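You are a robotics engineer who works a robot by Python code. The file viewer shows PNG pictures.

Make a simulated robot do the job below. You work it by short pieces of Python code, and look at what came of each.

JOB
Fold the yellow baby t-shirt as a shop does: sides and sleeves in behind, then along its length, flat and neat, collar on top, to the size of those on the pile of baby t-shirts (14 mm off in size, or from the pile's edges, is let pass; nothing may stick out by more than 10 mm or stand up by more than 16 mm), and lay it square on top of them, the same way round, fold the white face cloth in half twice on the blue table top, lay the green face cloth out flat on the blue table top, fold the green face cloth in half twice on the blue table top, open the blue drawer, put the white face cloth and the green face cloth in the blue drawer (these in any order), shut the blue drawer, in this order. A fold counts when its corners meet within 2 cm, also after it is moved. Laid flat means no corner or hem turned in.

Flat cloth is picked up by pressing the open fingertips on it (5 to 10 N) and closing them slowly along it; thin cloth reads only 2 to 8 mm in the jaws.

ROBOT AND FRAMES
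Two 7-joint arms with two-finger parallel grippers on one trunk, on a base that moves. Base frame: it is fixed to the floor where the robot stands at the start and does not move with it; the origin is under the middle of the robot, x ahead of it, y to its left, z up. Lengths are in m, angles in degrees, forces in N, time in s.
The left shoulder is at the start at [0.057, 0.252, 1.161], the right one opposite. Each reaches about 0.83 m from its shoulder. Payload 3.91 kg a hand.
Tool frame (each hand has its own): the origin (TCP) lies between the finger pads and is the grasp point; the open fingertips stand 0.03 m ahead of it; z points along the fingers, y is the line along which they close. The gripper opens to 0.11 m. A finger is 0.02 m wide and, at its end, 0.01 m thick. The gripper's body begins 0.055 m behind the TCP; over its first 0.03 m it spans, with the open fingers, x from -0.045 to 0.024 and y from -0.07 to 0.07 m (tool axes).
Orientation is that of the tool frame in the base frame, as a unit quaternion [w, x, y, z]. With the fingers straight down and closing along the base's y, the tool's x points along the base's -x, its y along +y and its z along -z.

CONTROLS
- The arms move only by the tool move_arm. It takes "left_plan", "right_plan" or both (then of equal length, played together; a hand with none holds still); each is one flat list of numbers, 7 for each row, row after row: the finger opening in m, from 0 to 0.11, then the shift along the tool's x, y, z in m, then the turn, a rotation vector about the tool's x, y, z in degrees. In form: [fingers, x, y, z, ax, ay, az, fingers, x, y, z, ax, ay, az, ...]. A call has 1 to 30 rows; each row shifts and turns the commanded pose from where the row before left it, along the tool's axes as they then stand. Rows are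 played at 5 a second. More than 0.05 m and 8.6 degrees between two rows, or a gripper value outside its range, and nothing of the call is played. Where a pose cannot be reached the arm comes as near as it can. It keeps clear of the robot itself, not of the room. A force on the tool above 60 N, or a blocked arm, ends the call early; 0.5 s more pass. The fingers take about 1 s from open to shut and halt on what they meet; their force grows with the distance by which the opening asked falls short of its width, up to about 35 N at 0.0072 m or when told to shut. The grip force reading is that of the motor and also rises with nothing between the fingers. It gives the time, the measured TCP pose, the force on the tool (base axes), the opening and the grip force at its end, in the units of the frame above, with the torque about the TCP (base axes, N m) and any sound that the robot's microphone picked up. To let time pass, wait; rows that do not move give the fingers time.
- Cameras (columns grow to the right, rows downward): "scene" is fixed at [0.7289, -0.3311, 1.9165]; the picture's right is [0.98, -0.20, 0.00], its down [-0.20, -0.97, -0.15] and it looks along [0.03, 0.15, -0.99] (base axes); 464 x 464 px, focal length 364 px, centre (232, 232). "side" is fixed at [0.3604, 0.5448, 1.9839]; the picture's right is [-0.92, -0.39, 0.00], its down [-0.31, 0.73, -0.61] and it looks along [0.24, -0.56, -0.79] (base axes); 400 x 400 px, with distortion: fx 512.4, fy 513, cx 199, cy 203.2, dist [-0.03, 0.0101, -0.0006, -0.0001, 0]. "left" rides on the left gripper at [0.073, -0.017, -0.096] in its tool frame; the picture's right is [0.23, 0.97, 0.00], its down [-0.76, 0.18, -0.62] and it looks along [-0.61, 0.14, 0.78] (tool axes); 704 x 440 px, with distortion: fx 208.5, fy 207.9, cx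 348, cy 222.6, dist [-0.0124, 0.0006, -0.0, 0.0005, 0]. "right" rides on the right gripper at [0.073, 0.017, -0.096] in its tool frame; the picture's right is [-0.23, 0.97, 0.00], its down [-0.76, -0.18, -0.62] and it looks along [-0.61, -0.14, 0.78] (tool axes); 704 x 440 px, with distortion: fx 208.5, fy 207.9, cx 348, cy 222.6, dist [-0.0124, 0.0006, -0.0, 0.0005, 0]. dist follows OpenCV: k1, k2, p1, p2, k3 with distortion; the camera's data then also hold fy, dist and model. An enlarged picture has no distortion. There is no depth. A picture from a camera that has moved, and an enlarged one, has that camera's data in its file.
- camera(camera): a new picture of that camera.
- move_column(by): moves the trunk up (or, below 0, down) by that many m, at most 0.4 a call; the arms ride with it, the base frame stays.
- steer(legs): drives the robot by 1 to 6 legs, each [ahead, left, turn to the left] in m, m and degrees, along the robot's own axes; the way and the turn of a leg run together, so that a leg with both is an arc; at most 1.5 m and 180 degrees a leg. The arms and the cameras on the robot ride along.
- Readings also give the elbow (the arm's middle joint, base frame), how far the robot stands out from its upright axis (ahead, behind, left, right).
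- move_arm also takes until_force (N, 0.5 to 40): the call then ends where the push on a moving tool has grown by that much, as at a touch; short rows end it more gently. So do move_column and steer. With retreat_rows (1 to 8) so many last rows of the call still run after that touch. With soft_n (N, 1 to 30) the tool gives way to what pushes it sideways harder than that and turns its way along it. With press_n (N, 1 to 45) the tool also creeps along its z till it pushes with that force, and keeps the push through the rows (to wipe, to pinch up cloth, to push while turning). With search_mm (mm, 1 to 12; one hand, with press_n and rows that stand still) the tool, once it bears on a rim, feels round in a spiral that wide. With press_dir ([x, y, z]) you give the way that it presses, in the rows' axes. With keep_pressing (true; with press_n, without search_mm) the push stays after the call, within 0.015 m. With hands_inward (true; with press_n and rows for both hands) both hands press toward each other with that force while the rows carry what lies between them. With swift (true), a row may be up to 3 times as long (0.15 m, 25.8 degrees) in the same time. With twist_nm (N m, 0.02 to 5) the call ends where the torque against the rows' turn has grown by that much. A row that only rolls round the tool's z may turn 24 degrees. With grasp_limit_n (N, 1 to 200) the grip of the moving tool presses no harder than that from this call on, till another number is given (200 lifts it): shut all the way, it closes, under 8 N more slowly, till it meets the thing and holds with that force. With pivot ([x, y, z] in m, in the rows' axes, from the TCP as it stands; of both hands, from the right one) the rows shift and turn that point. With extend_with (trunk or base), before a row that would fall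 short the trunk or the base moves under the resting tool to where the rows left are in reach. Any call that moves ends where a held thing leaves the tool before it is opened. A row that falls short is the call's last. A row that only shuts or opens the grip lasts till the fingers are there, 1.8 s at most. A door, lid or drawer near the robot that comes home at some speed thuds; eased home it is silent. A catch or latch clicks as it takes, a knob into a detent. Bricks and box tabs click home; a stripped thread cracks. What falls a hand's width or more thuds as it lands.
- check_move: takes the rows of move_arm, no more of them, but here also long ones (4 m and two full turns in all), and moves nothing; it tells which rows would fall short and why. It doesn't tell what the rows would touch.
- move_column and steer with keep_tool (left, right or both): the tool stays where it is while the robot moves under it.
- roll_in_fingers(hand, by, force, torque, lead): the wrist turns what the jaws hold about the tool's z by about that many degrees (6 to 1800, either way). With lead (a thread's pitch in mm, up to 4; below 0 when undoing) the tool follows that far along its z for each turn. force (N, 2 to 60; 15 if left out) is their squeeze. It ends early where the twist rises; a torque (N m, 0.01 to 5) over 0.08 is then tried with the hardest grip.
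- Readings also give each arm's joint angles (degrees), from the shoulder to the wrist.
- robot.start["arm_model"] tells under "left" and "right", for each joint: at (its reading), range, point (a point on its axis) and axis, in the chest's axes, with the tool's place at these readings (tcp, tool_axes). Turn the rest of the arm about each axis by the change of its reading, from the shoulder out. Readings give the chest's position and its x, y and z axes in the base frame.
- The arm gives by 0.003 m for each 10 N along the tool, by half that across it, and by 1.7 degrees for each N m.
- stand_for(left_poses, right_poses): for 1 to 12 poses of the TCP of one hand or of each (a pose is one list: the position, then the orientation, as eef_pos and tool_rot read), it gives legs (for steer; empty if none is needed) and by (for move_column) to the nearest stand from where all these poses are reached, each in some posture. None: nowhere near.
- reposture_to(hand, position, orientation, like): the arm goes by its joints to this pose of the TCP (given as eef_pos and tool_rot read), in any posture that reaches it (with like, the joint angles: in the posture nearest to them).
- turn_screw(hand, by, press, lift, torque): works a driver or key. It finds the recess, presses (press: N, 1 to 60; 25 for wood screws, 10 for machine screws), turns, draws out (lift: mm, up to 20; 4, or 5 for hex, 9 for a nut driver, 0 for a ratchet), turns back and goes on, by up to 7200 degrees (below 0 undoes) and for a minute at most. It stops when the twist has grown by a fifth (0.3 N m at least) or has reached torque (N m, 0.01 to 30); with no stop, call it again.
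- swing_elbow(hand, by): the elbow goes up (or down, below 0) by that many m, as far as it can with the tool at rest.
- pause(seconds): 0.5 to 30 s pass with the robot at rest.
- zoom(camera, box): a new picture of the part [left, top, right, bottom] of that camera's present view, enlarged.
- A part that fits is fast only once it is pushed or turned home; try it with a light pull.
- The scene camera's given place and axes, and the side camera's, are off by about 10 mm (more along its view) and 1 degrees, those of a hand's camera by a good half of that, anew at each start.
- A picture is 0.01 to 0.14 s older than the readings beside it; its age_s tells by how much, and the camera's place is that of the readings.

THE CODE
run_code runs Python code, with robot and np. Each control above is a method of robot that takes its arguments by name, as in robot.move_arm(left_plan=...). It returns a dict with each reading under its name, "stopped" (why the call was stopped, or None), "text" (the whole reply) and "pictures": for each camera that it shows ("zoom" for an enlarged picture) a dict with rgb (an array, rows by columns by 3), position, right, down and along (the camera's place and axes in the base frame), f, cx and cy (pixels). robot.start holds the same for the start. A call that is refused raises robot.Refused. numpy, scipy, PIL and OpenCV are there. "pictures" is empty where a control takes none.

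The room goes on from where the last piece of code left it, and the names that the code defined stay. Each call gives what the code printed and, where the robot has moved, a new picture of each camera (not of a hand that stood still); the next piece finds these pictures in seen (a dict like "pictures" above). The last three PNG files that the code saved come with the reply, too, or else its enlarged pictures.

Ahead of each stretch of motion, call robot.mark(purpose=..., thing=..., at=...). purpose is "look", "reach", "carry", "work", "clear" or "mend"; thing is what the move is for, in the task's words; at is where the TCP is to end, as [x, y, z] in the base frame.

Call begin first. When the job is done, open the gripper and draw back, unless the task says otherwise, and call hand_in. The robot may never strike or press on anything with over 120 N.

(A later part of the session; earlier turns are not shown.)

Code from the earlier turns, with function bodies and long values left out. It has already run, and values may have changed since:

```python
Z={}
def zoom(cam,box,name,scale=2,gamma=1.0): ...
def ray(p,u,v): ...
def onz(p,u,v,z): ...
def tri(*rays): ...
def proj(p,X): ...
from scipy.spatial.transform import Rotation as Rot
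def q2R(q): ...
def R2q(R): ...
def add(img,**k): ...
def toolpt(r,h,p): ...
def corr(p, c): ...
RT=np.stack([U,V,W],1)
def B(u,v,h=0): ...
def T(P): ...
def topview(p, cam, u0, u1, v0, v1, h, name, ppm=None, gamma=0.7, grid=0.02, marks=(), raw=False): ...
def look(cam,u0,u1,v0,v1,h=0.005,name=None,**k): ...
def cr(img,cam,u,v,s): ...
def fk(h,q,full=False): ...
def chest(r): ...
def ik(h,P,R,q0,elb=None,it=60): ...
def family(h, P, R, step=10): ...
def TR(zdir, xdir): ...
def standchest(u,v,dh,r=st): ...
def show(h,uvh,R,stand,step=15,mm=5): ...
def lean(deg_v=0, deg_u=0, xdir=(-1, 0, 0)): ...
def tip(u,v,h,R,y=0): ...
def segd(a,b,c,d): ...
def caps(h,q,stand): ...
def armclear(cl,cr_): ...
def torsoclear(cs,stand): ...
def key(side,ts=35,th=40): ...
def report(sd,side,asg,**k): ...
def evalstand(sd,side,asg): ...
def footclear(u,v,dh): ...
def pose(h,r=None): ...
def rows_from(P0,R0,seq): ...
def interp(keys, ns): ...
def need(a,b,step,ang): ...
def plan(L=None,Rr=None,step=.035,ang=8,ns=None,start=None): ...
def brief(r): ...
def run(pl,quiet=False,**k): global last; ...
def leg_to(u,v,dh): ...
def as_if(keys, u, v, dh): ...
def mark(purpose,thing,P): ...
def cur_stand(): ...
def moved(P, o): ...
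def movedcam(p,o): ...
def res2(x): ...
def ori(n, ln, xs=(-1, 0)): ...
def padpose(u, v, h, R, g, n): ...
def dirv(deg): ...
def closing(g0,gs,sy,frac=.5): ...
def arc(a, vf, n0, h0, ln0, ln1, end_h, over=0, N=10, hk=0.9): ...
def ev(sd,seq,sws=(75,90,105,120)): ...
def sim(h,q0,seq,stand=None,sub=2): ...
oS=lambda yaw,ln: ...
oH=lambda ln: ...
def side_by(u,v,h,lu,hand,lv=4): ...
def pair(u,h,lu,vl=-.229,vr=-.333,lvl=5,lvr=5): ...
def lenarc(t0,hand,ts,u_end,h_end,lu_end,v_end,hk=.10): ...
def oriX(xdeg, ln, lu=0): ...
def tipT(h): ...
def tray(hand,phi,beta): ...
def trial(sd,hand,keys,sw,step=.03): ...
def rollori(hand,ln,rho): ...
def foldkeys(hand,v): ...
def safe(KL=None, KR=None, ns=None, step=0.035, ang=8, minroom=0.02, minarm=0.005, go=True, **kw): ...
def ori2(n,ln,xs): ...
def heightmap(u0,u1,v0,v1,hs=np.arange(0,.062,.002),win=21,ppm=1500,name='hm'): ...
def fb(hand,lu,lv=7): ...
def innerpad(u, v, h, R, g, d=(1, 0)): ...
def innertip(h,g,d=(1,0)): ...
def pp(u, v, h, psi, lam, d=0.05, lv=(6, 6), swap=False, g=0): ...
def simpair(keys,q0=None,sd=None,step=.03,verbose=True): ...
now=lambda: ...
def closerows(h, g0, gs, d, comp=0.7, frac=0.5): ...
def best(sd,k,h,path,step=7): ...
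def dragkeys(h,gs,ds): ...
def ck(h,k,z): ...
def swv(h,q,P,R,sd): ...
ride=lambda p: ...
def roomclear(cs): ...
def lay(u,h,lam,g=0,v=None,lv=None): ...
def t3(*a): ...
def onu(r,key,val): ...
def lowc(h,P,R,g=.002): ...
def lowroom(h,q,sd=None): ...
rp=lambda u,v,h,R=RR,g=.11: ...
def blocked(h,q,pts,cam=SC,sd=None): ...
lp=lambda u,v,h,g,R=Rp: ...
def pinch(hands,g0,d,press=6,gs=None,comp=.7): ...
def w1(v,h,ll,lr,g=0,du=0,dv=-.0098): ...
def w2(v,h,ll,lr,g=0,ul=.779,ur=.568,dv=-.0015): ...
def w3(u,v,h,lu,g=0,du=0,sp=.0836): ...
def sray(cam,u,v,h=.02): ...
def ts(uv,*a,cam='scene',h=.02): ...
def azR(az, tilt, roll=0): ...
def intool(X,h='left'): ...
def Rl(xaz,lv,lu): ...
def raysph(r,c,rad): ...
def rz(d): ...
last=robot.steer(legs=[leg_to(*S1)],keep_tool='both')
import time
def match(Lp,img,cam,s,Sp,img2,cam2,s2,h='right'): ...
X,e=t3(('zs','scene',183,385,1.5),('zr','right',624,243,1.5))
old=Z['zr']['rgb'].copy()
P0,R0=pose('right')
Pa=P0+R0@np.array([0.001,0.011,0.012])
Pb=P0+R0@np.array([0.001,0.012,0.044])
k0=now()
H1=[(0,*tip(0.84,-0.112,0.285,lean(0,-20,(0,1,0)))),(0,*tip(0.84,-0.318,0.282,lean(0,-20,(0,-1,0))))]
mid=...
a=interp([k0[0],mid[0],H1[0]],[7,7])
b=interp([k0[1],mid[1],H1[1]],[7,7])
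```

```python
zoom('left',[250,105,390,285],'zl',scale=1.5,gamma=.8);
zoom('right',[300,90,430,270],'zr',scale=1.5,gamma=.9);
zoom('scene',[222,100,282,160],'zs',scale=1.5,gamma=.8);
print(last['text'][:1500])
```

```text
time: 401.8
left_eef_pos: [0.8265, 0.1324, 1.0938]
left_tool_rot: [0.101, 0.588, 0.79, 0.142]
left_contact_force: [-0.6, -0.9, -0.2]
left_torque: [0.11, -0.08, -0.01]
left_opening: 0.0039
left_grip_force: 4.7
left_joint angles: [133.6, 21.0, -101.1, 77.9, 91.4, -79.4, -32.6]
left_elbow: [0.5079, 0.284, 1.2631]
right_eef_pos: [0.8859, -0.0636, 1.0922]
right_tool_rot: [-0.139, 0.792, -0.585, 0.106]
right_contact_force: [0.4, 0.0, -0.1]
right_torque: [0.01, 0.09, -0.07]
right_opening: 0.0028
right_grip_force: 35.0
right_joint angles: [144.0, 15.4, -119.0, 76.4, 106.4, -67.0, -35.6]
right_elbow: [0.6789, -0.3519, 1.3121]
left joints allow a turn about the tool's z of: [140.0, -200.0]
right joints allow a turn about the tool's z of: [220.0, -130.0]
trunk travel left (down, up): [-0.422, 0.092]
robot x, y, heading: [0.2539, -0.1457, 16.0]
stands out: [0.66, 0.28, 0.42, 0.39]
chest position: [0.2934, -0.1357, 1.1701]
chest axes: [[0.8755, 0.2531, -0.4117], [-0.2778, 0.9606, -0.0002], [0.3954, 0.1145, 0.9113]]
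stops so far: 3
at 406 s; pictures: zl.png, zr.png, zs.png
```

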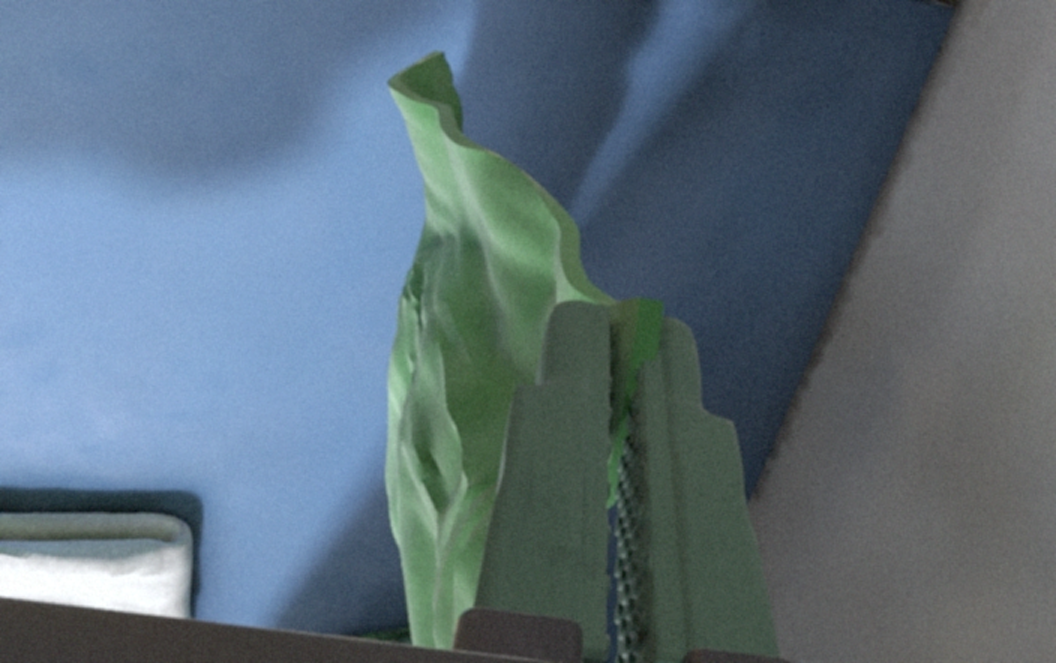

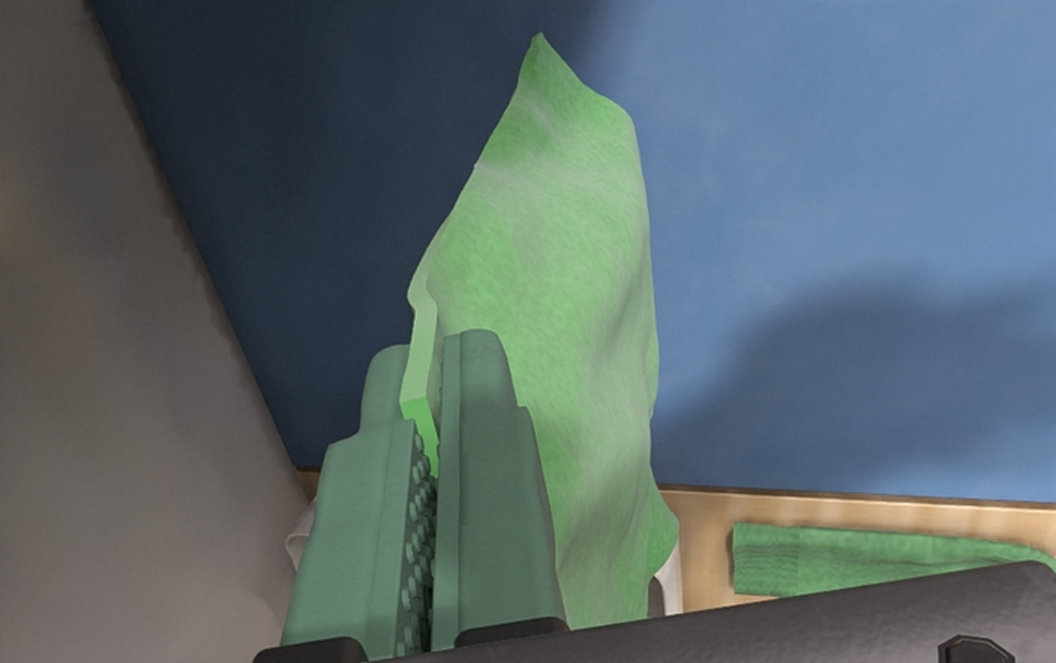

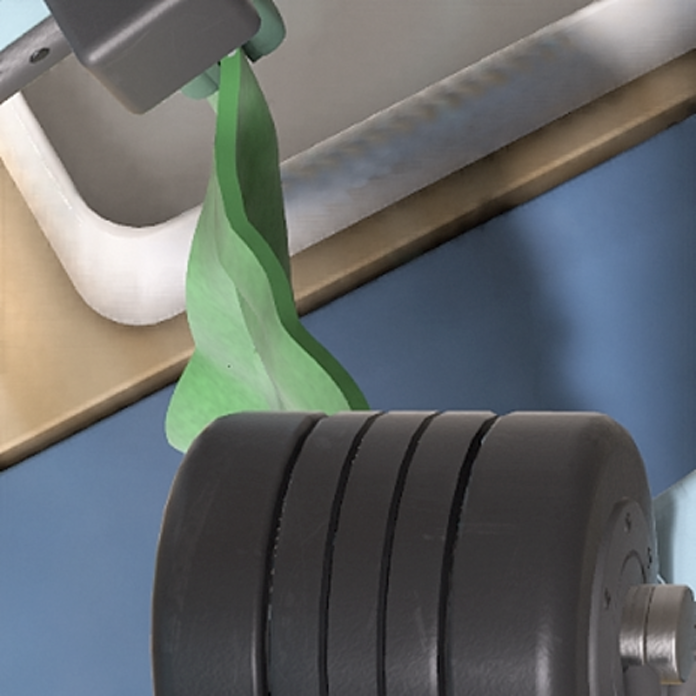

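```python
def both(u,h,lu,vl=-0.107,vr=-0.323,g=0):
    return [(g,*tip(u,vl,h+.004,lean(0,lu,(0,1,0)))),(g,*tip(u,vr,h,lean(0,lu,(0,-1,0))))]
K=[both(0.895,0.262,-20),both(0.885,0.222,-22),both(0.83,0.16,-28),both(0.74,0.08,-38),both(0.67,0.03,-46),both(0.635,0.0135,-48)]
simpair([now()]+K+[both(0.60,0.016,-48),both(0.58,0.05,-35)])
mark('work','green face cloth: lay it out flat',K[-1][1][1])
r=safe([k[0] for k in K],[k[1] for k in K],ns=[4,3,4,5,4,3])
look('scene',0.56,0.94,-0.42,-0.04,h=0.004,name='a1',gamma=.9);
```

```text
1 n 2 err 0.000 0.000 arm 0.112 room 0.212 torso 0.062 [ 129   15 -101   61   92  -77  -43] [ 137   10 -118   59  108  -67  -46]
2 n 2 err 0.000 0.000 arm 0.116 room 0.207 torso 0.065 [ 127   18 -104   69   87  -72  -37] [ 136   12 -121   67  103  -61  -39]
3 n 3 err 0.000 0.000 arm 0.116 room 0.187 torso 0.074 [ 126   25 -110   93   72  -65  -15] [ 139   16 -131   91   85  -48  -12]
4 n 5 err 0.000 0.000 arm 0.116 room 0.130 torso 0.079 [ 119   28 -118  116   41  -70   15] [ 134   15 -137  114   44  -55   31]
5 n 4 err 0.000 0.000 arm 0.116 room 0.068 torso 0.079 [ 109   26 -125  126   19  -84   31] [ 123   12 -141  124   24  -76   49]
6 n 2 err 0.000 0.000 arm 0.116 room 0.049 torso 0.076 [ 105   24 -128  128   13  -91   36] [ 118   10 -142  127   19  -84   54]
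7 n 2 err 0.000 0.000 arm 0.116 room 0.049 torso 0.074 [ 102   23 -129  133   11  -98   38] [ 115    8 -143  132   19  -91   56]
8 n 2 err 0.000 0.000 arm 0.116 room 0.072 torso 0.077 [ 109   27 -120  139   31  -92   33] [ 125   14 -135  138   35  -79   49]
hand room 0.022 rows 23 room 0.049 arm 0.108 every row is in reach OK
left tip [ 0.6341 -0.1078  0.0181] z [ 0.74 -0.   -0.67] x [-0.    1.   -0.01] open 0.0039 grip 4.5 F [-2.5 -0.3 -0.1] 
    q [104.4, 24.3, -127.4, 128.7, 12.3, -91.2, 35.4] elb [0.569 0.149 0.308]
right tip [ 0.636  -0.3223  0.0125] z [ 0.75  0.   -0.67] x [-0. -1. -0.] open 0.0028 grip 35.2 F [ 0.3  0.2 -0.1] 
    q [103.2, 23.7, -126.7, 126.9, 11.3, -90.0, 33.9] elb [ 0.561 -0.582  0.301]
t 411.5 stopped None stand [ 0.201 -0.213] -0.8 chest [ 0.242 -0.215  0.388] [-0.422, 0.092]
["left joints allow a turn about the tool's z of: [230.0, -230.0]", "right joints allow a turn about the tool's z of: [240.0, -230.0]", 'stops so far: 3']
at 412 s; pictures: scene, right, left, side, a1.png
```

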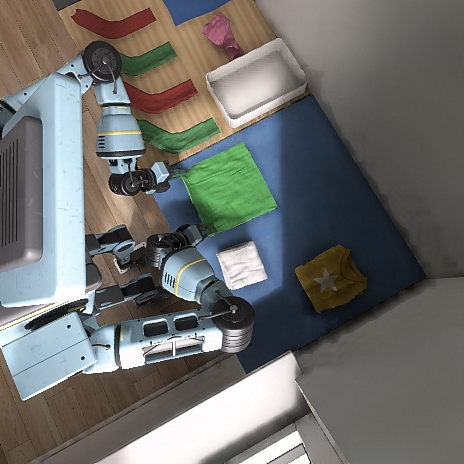

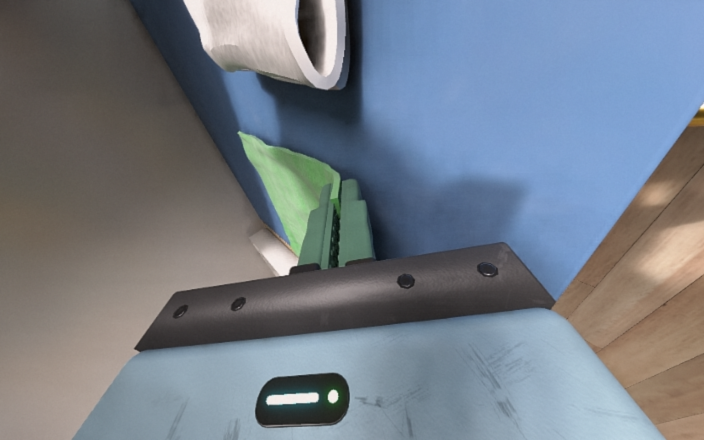

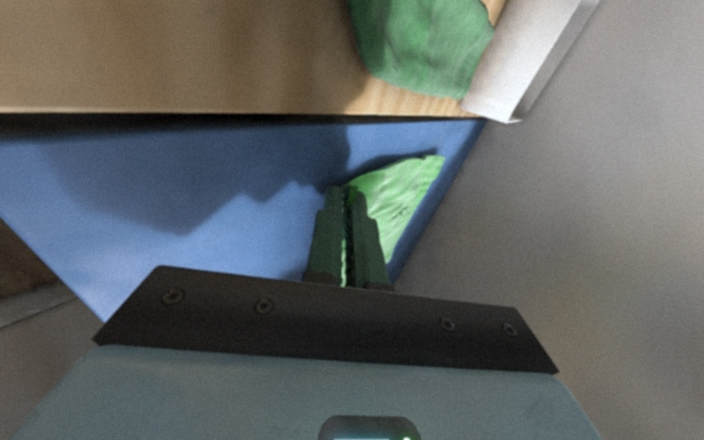

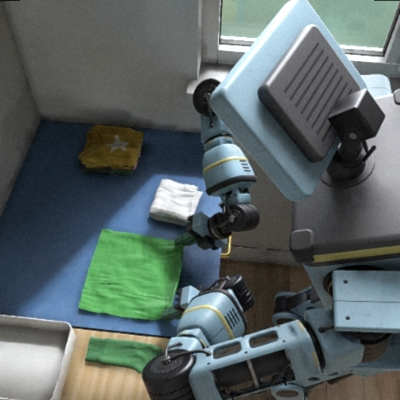

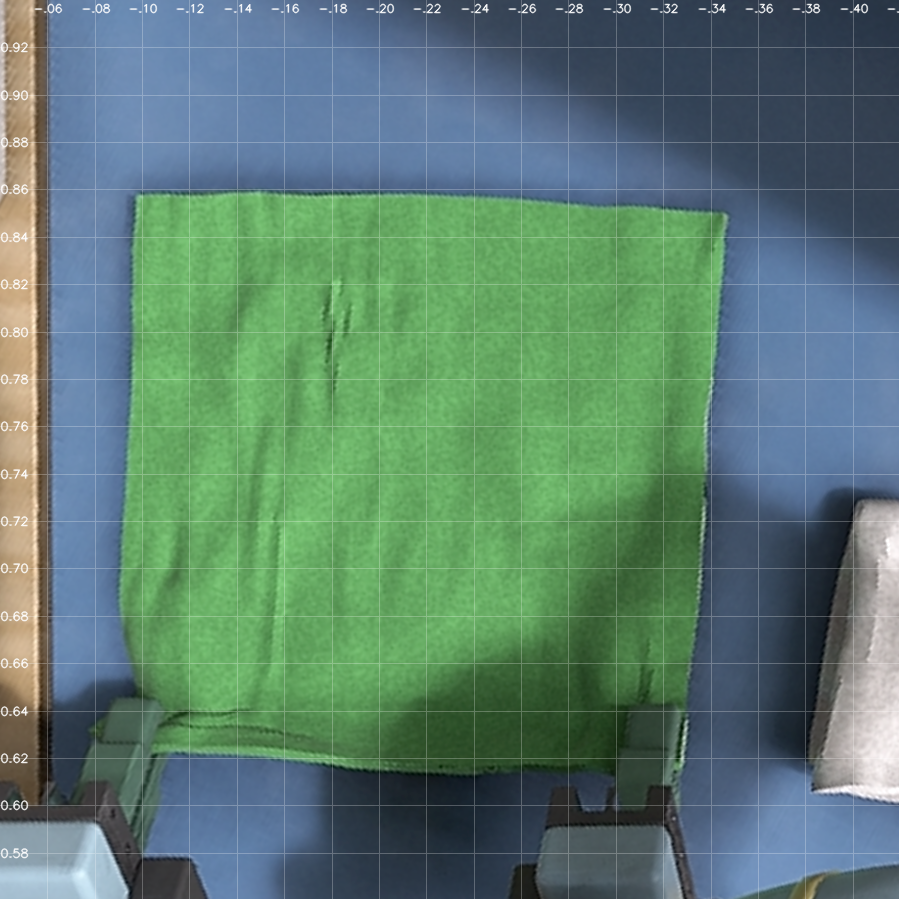

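```python
K=[both(0.639,0.018,-48,g=0.016),both(0.612,0.018,-48,g=0.018),both(0.592,0.03,-45,g=0.022),both(0.585,0.065,-30,g=0.03)]
mark('clear','green face cloth',K[-1][1][1])
r=safe([k[0] for k in K],[k[1] for k in K],ns=[2,3,2,3])
time.sleep(1.5)
look('scene',0.56,0.94,-0.42,-0.04,h=0.004,name='a1',gamma=.9);
look('side',0.56,0.94,-0.42,-0.04,h=0.004,name='a2',gamma=.9);
zoom('left',[330,110,490,290],'zl',scale=1.5,gamma=.9);
```

```text
hand room 0.025 rows 10 room 0.051 arm 0.116 every row is in reach OK
left tip [ 0.5855 -0.1065  0.0689] z [ 0.5   0.   -0.87] x [0.01 1.   0.01] open 0.0297 grip 0.0 F [-1.4 -0.3 -0.1] 
    q [111.4, 29.5, -115.4, 138.6, 40.2, -87.9, 27.1] elb [0.566 0.174 0.352]
right tip [ 0.585  -0.3235  0.065 ] z [ 0.49  0.   -0.87] x [ 0. -1. -0.] open 0.0297 grip 0.0 F [ 0.7 -0.   0.1] 
    q [110.2, 29.0, -114.5, 137.4, 39.9, -87.3, 25.6] elb [ 0.558 -0.608  0.345]
t 414.0 stopped None stand [ 0.201 -0.213] -0.8 chest [ 0.242 -0.215  0.388] [-0.422, 0.092]
["left joints allow a turn about the tool's z of: [230.0, -200.0]", "right joints allow a turn about the tool's z of: [240.0, -230.0]", 'stops so far: 3']
at 414 s; pictures: scene, right, left, side, a1.png, a2.png, zl.png
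```

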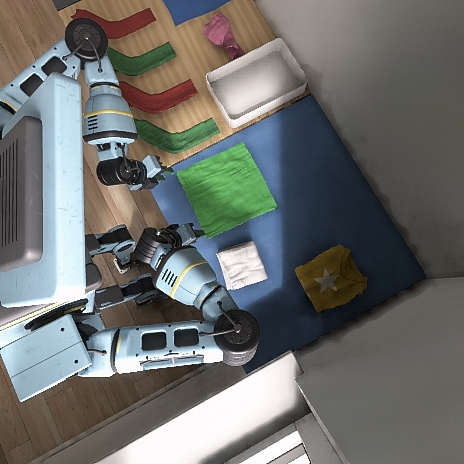

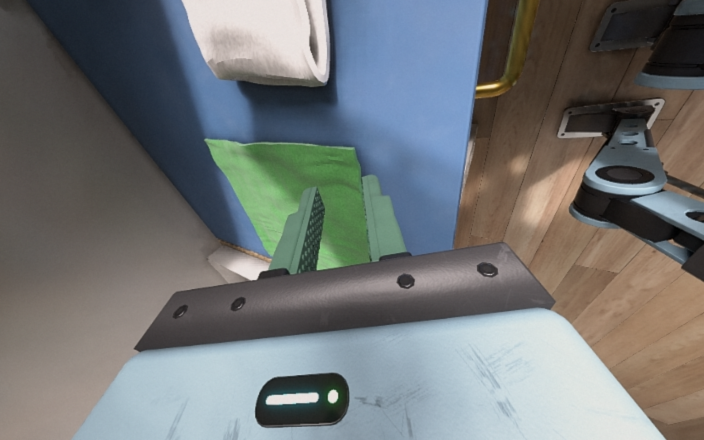

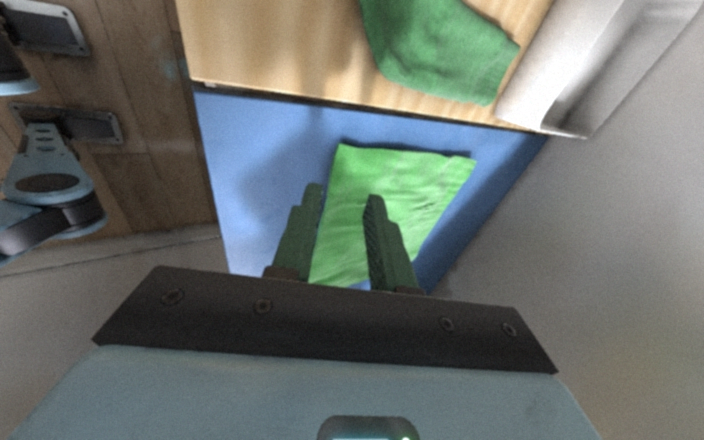

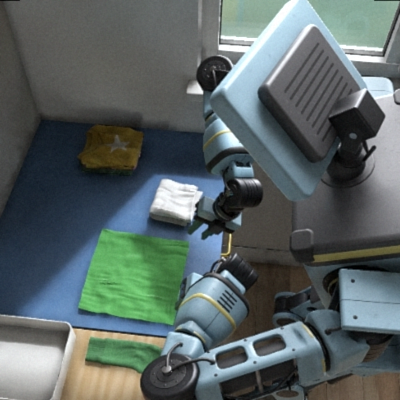

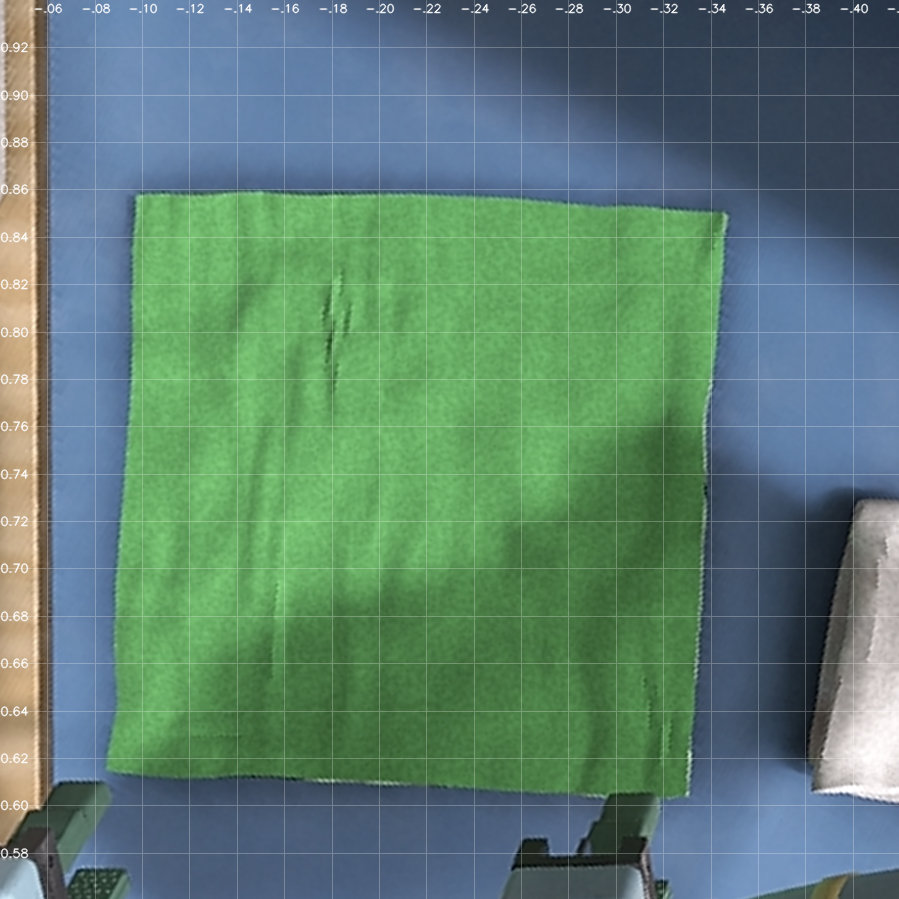

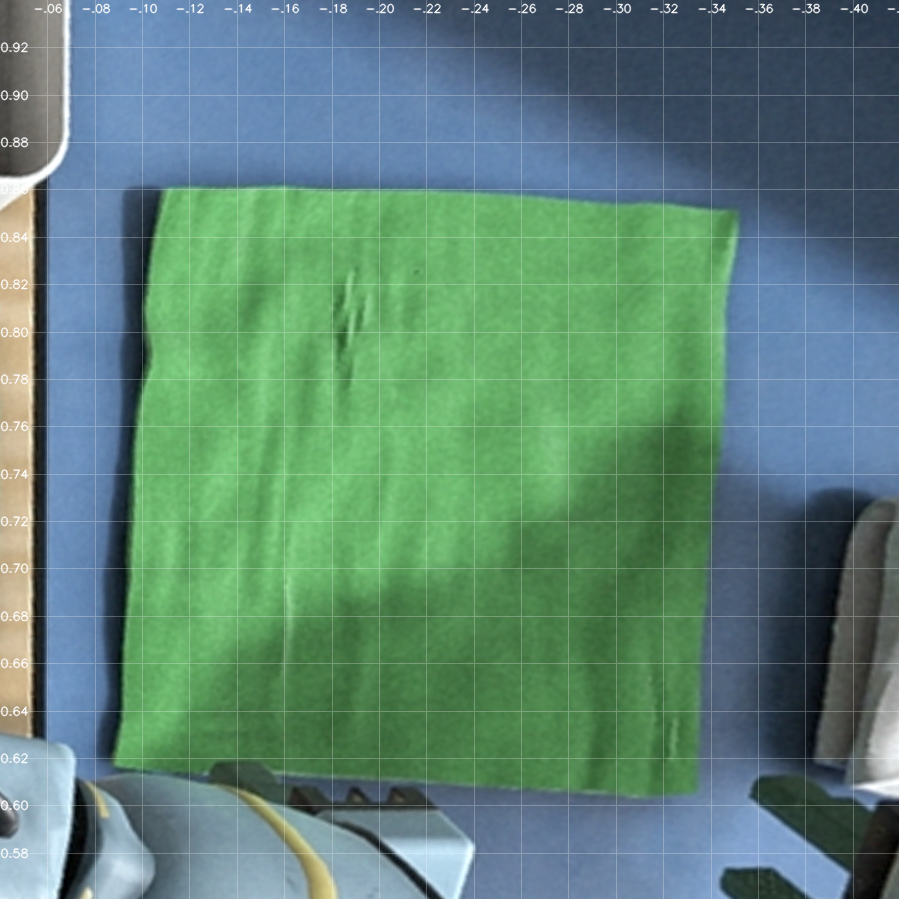

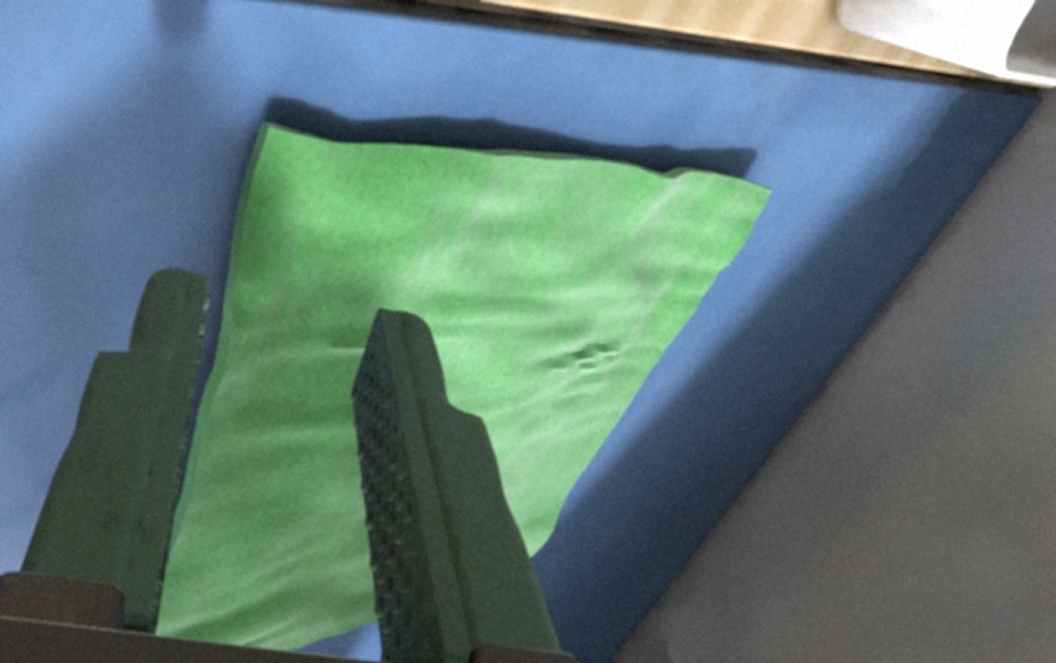

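```python
last=robot.pause(seconds=1.5)
a=np.radians(-2.3)
xl=(-np.sin(a),np.cos(a),0);xr=(np.sin(a),-np.cos(a),0)
RLv=lean(0,0,xl);RRv=lean(0,0,xr)
pl=np.array([0.735-0.003,-0.120-0.003]);pr=np.array([0.728+0.001,-0.311-0.004])
KL=[(0.034,*tip(0.66,-0.115,0.07,lean(0,-14,xl))),(0.034,*tip(*pl,0.024,RLv))]
KR=[(0.034,*tip(0.66,-0.319,0.066,lean(0,-14,xr))),(0.034,*tip(*pr,0.020,RRv))]
simpair([now()]+list(zip(KL,KR)))
mark('reach','green face cloth: its middle line',KR[-1][1])
r=safe(KL,KR,ns=[4,4],grasp_limit_n=200)
zoom('left',[140,100,560,300],'zl',scale=1.5,gamma=.9);
zoom('right',[140,100,560,300],'zr',scale=1.5,gamma=.9);
```

```text
1 n 3 err 0.000 0.000 arm 0.104 room 0.118 torso 0.119 [ 116   30 -110  117   68  -73    0] [ 114   30 -108  115   67  -73    3]
2 n 4 err 0.000 0.000 arm 0.092 room 0.095 torso 0.101 [ 110   21 -107   85   88  -71  -27] [ 108   21 -106   84   86  -72  -24]
hand room 0.100 rows 8 room 0.095 arm 0.092 every row is in reach OK
left tip [ 0.7313 -0.1232  0.0237] z [-0.01 -0.   -1.  ] x [ 0.04  1.   -0.  ] open 0.0328 grip 0.1 F [-0.2 -0.2 -0.1] 
    q [109.7, 21.2, -107.0, 84.3, 87.8, -71.0, -27.4] elb [0.583 0.127 0.345]
right tip [ 0.7281 -0.315   0.02  ] z [-0.  0. -1.] x [-0.04 -1.   -0.  ] open 0.0328 grip 0.1 F [ 0.1  0.1 -0.1] 
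    q [107.4, 21.3, -104.2, 84.2, 85.2, -72.8, -24.0] elb [ 0.573 -0.565  0.333]
t 417.8 stopped None stand [ 0.201 -0.213] -0.8 chest [ 0.241 -0.215  0.388] [-0.422, 0.092]
["left joints allow a turn about the tool's z of: [140.0, -200.0]", "right joints allow a turn about the tool's z of: [200.0, -140.0]", 'stops so far: 3']
at 418 s; pictures: scene, right, left, side, zl.png, zr.png
```

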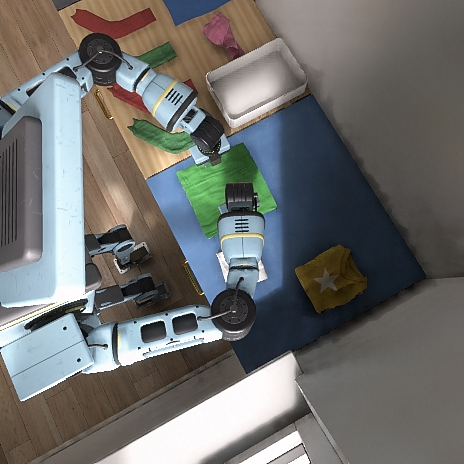

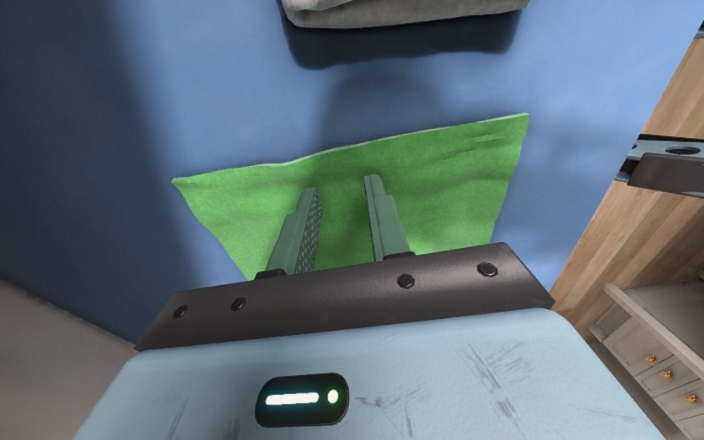

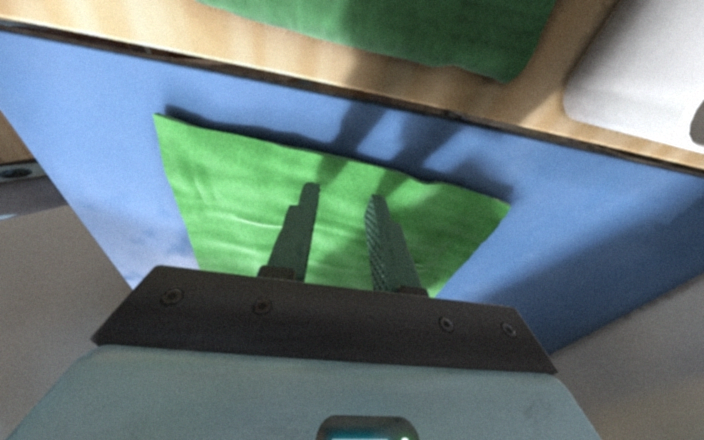

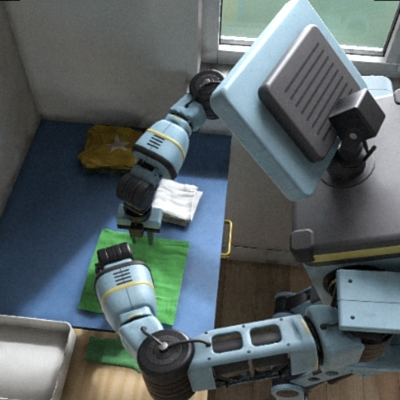

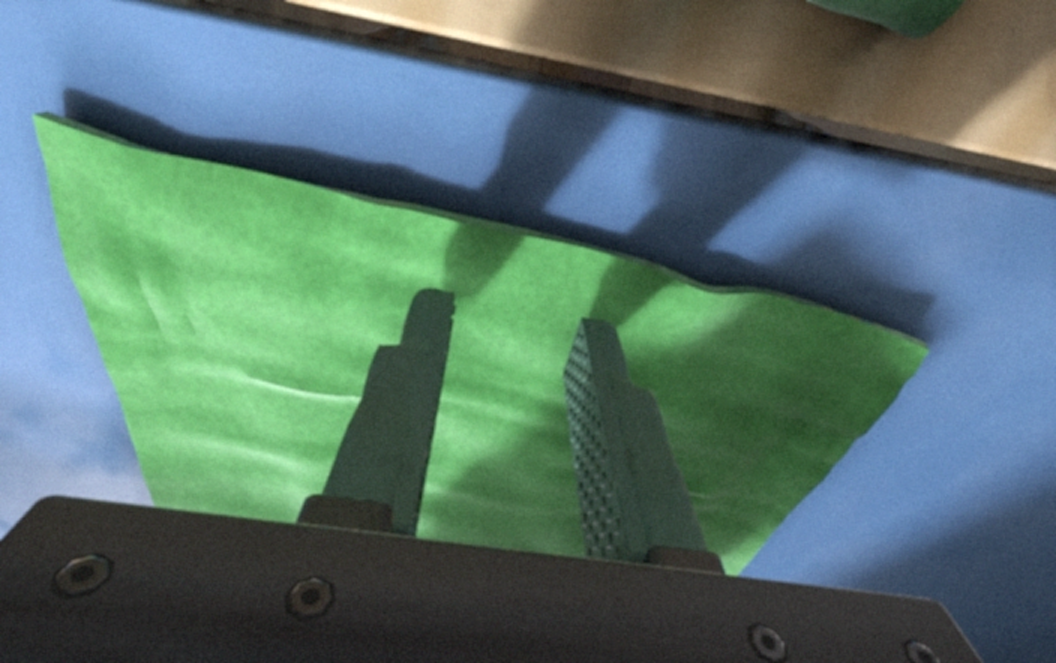

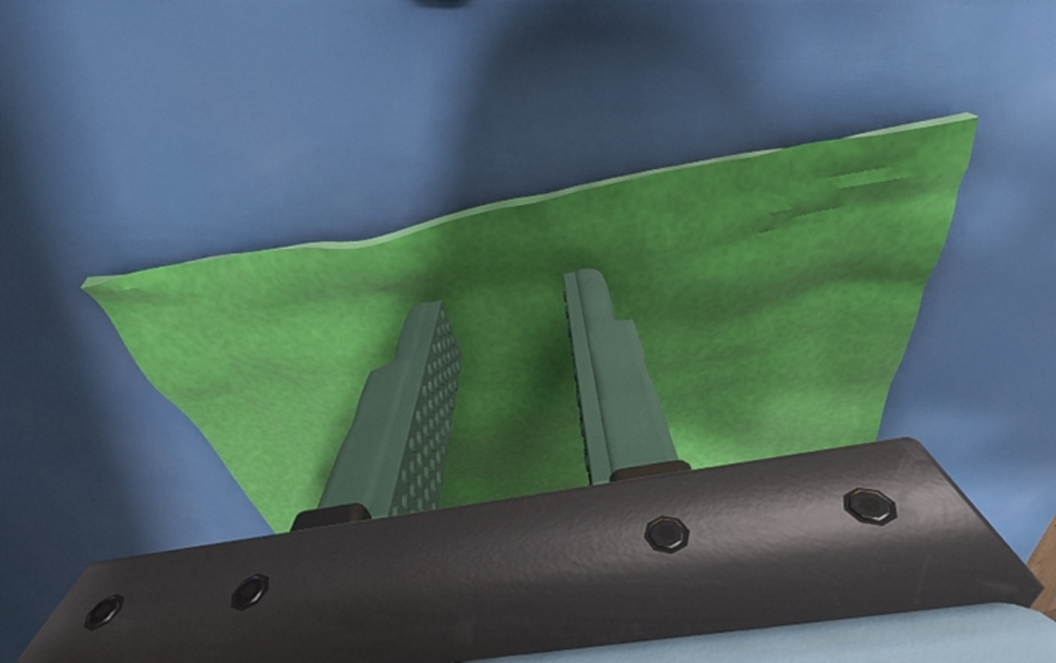

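```python
for hh in(.010,.016):
    print('L near',intool(onu(cr('zl','left',35,117,1.5),'h',hh)),'far',intool(onu(cr('zl','left',928,350,1.5),'h',hh+.004)))
for hh in(.003,.007):
    print('R near',intool(onu(cr('zr','right',976,117,1.5),'h',hh),'right'),'far',intool(onu(cr('zr','right',84,284,1.5),'h',hh),'right'))
# the pads' own tip corners as a check of the cameras
def onz(r,h,z=.03):
    P,R=pose(h);o=R.T@(r[0]-P);d=R.T@r[1];return (o+d*(z-o[2])/d[2]).round(4)
print(onz(cr('zl','left',453,293,1.5),'left'),onz(cr('zl','left',584,319,1.5),'left'))
print(onz(cr('zr','right',565,274,1.5),'right'),onz(cr('zr','right',440,302,1.5),'right'))
```

```text
L near [ 0.0244 -0.1173  0.0445] far [0.0149 0.1254 0.0387]
L near [ 0.0266 -0.1127  0.0384] far [0.0176 0.1188 0.0327]
R near [0.0197 0.1253 0.0473] far [ 0.0311 -0.1269  0.0466]
R near [0.0211 0.1224 0.0433] far [ 0.0322 -0.123   0.0426]
[ 0.0081 -0.0172  0.03  ] [0.0079 0.0179 0.03  ]
[0.0093 0.0161 0.03  ] [ 0.0089 -0.0191  0.03  ]
at 418 s; pictures: none, as the robot has not moved
```

```python
pl=pl+[0.003,0]
KL=[(0.034,*tip(*pl,0.012,RLv))];KR=[(0.034,*tip(*pr,0.008,RRv))]
mark('work','green face cloth: pinch its middle line',KR[-1][1])
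r=safe(KL,KR,ns=[2])
def midpinch(hands,g0,press=6,step=.004,gend=.006):
    rows=[g0,0,0,.002,0,0,0]*2+[g0,0,0,0,0,0,0]*4
    r=run({h+'_plan':rows for h in hands},press_n=press,quiet=True)
    for h in hands: print(h,'pressed',tipT(h),'F',(RT.T@np.array(r[h+'_contact_force'])).round(1))
    gs=[float(round(x,4)) for x in np.linspace(g0,gend,int(round((g0-gend)/step))+1)[1:]]+[0,0]
    rows=[x for g in gs for x in (g,0,0,0,0,0,0)]
    return run({h+'_plan':rows for h in hands},press_n=press)
r=midpinch(('left','right'),0.034)
zoom('left',[140,100,560,300],'zl',scale=1.5,gamma=.9);
zoom('right',[140,100,560,300],'zr',scale=1.5,gamma=.9);
```

```text
hand room 0.088 rows 2 room 0.083 arm 0.092 every row is in reach OK
left tip [ 0.7349 -0.1225  0.0123] z [ 0. -0. -1.] x [ 0.04  1.   -0.  ] open 0.0328 grip 0.0 F [-0.2 -0.3  0. ] 
    q [108.8, 20.8, -107.4, 83.2, 86.5, -70.1, -27.6] elb [0.583 0.125 0.338]
right tip [ 0.7299 -0.3154  0.0085] z [ 0. -0. -1.] x [-0.04 -1.    0.  ] open 0.0328 grip 0.1 F [ 0.   0.1 -0.1] 
    q [107.5, 20.6, -106.2, 83.4, 85.0, -70.9, -23.8] elb [ 0.574 -0.561  0.331]
t 418.7 stopped None stand [ 0.201 -0.213] -0.8 chest [ 0.242 -0.215  0.387] [-0.422, 0.092]
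["left joints allow a turn about the tool's z of: [140.0, -200.0]", "right joints allow a turn about the tool's z of: [200.0, -140.0]", 'stops so far: 3']
left pressed [ 0.7357 -0.1228  0.0081] F [-0.5  0.9  5.7]
right pressed [ 0.7301 -0.3153  0.0041] F [-0.5 -0.5  5. ]
left tip [ 0.7355 -0.1233  0.0081] z [ 0.01 -0.   -1.  ] x [ 0.04  1.   -0.  ] open 0.0062 grip 4.3 F [-1.1 -0.3  5.6] 
    q [108.1, 20.7, -107.2, 82.8, 85.9, -69.6, -27.9] elb [0.583 0.124 0.334]
right tip [ 0.7301 -0.3149  0.004 ] z [ 0.01 -0.01 -1.  ] x [-0.04 -1.    0.01] open 0.0059 grip 4.5 F [-0.8 -0.5  6. ] 
    q [106.8, 20.3, -106.1, 82.7, 84.5, -70.8, -23.9] elb [ 0.574 -0.559  0.328]
t 427.2 stopped None stand [ 0.201 -0.213] -0.8 chest [ 0.241 -0.215  0.387] [-0.422, 0.092]
["left joints allow a turn about the tool's z of: [140.0, -200.0]", "right joints allow a turn about the tool's z of: [200.0, -140.0]", 'stops so far: 3']
at 427 s; pictures: scene, right, left, side, zl.png, zr.png
```

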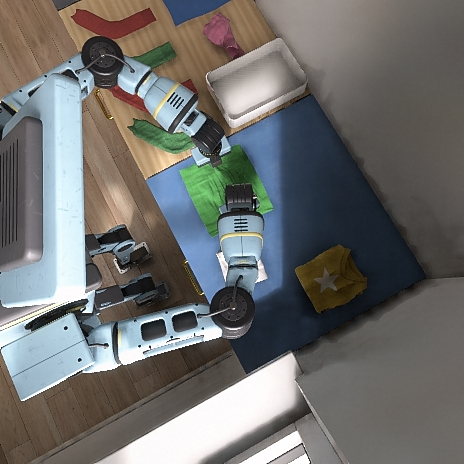

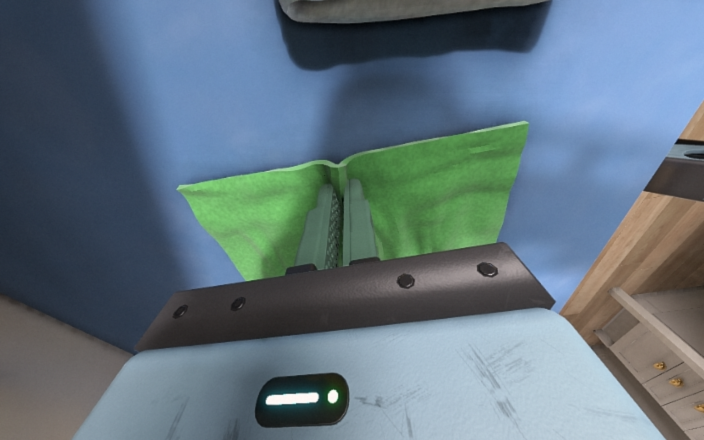

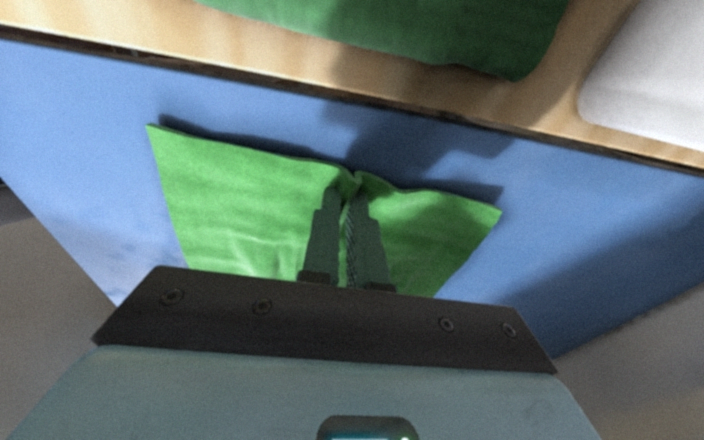

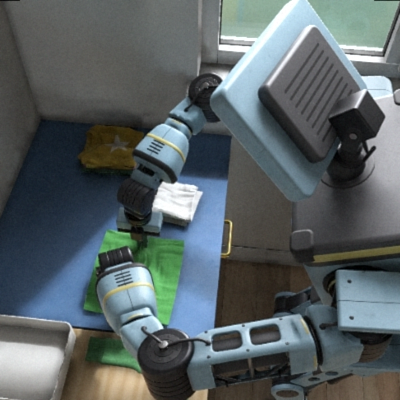

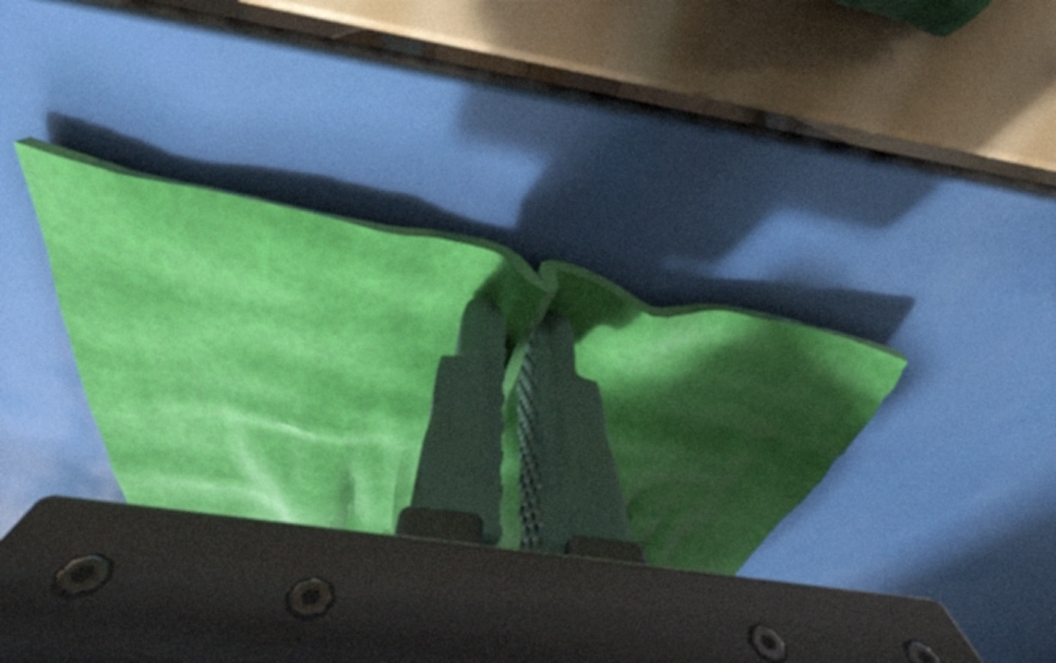

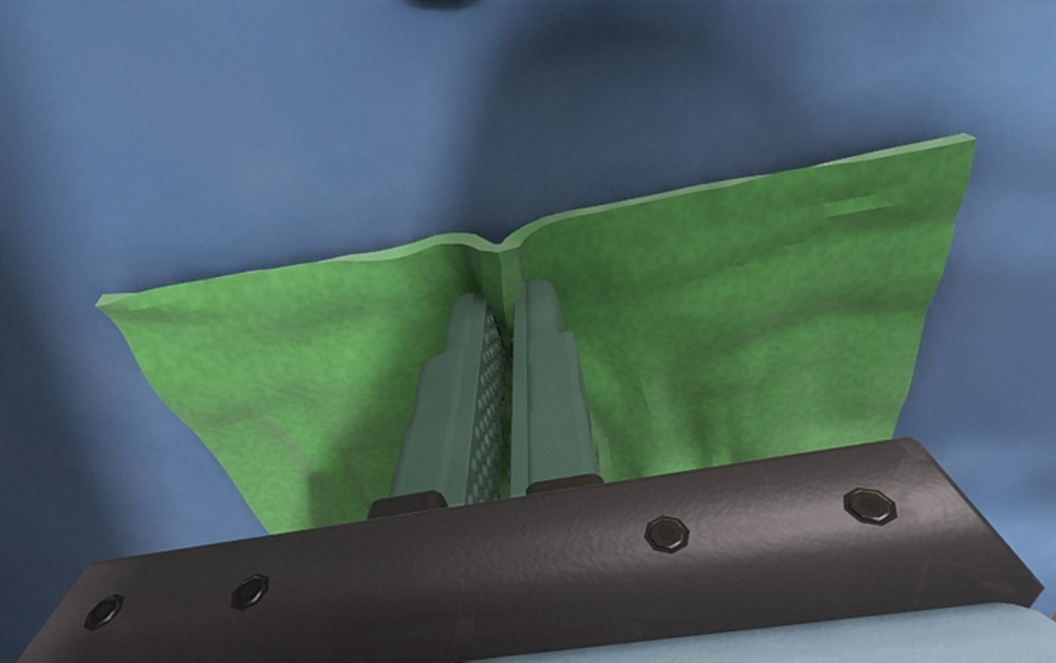

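```python
print('L near',intool(onu(cr('zl','left',20,143,1.5),'h',.012)),'far',intool(onu(cr('zl','left',905,363,1.5),'h',.018)))
print('R near',intool(onu(cr('zr','right',973,137,1.5),'h',.005),'right'),'far',intool(onu(cr('zr','right',98,302,1.5),'h',.005),'right'))
def two(u,h,lu,g=0,dv=0.0):
    return [(g,*tip(u+pl[0]-0.73,pl[1]+dv,h+.004,lean(0,lu,xl))),(g,*tip(u+pr[0]-0.73,pr[1]-dv,h,lean(0,lu,xr)))]
K=[two(0.73,0.02,0),two(0.735,0.08,-2,dv=.001),two(0.76,0.135,-8,dv=.0015)]
mark('work','green face cloth: fold it in half',K[-1][1][1])
r=safe([k[0] for k in K],[k[1] for k in K],ns=[2,4,4])
time.sleep(1)
zoom('left',[240,90,460,270],'zl',scale=1.5,gamma=.9);
zoom('right',[240,90,460,270],'zr',scale=1.5,gamma=.9);
```

```text
L near [ 0.0259 -0.1073  0.0252] far [0.0182 0.1026 0.0209]
R near [0.0227 0.1116 0.0284] far [ 0.0306 -0.1102  0.0299]
hand room 0.091 rows 10 room 0.086 arm 0.091 every row is in reach OK
left tip [ 0.7656 -0.1216  0.1358] z [ 0.13  0.   -0.99] x [0.04 1.   0.01] open 0.0039 grip 34.5 F [-0.3  0.3  0.4] 
    q [119.7, 23.5, -101.8, 88.7, 87.8, -77.6, -26.0] elb [0.58  0.139 0.402]
right tip [ 0.7594 -0.3174  0.1321] z [ 0.13 -0.   -0.99] x [-0.04 -1.   -0.  ] open 0.0039 grip 34.8 F [ 0.   0.5 -0.3] 
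    q [118.2, 23.8, -100.3, 89.3, 86.7, -78.2, -22.0] elb [ 0.571 -0.578  0.395]
t 429.7 stopped None stand [ 0.201 -0.213] -0.8 chest [ 0.242 -0.215  0.388] [-0.422, 0.092]
["left joints allow a turn about the tool's z of: [140.0, -200.0]", "right joints allow a turn about the tool's z of: [190.0, -150.0]", 'stops so far: 3']
at 431 s; pictures: scene, right, left, side, zl.png, zr.png
```

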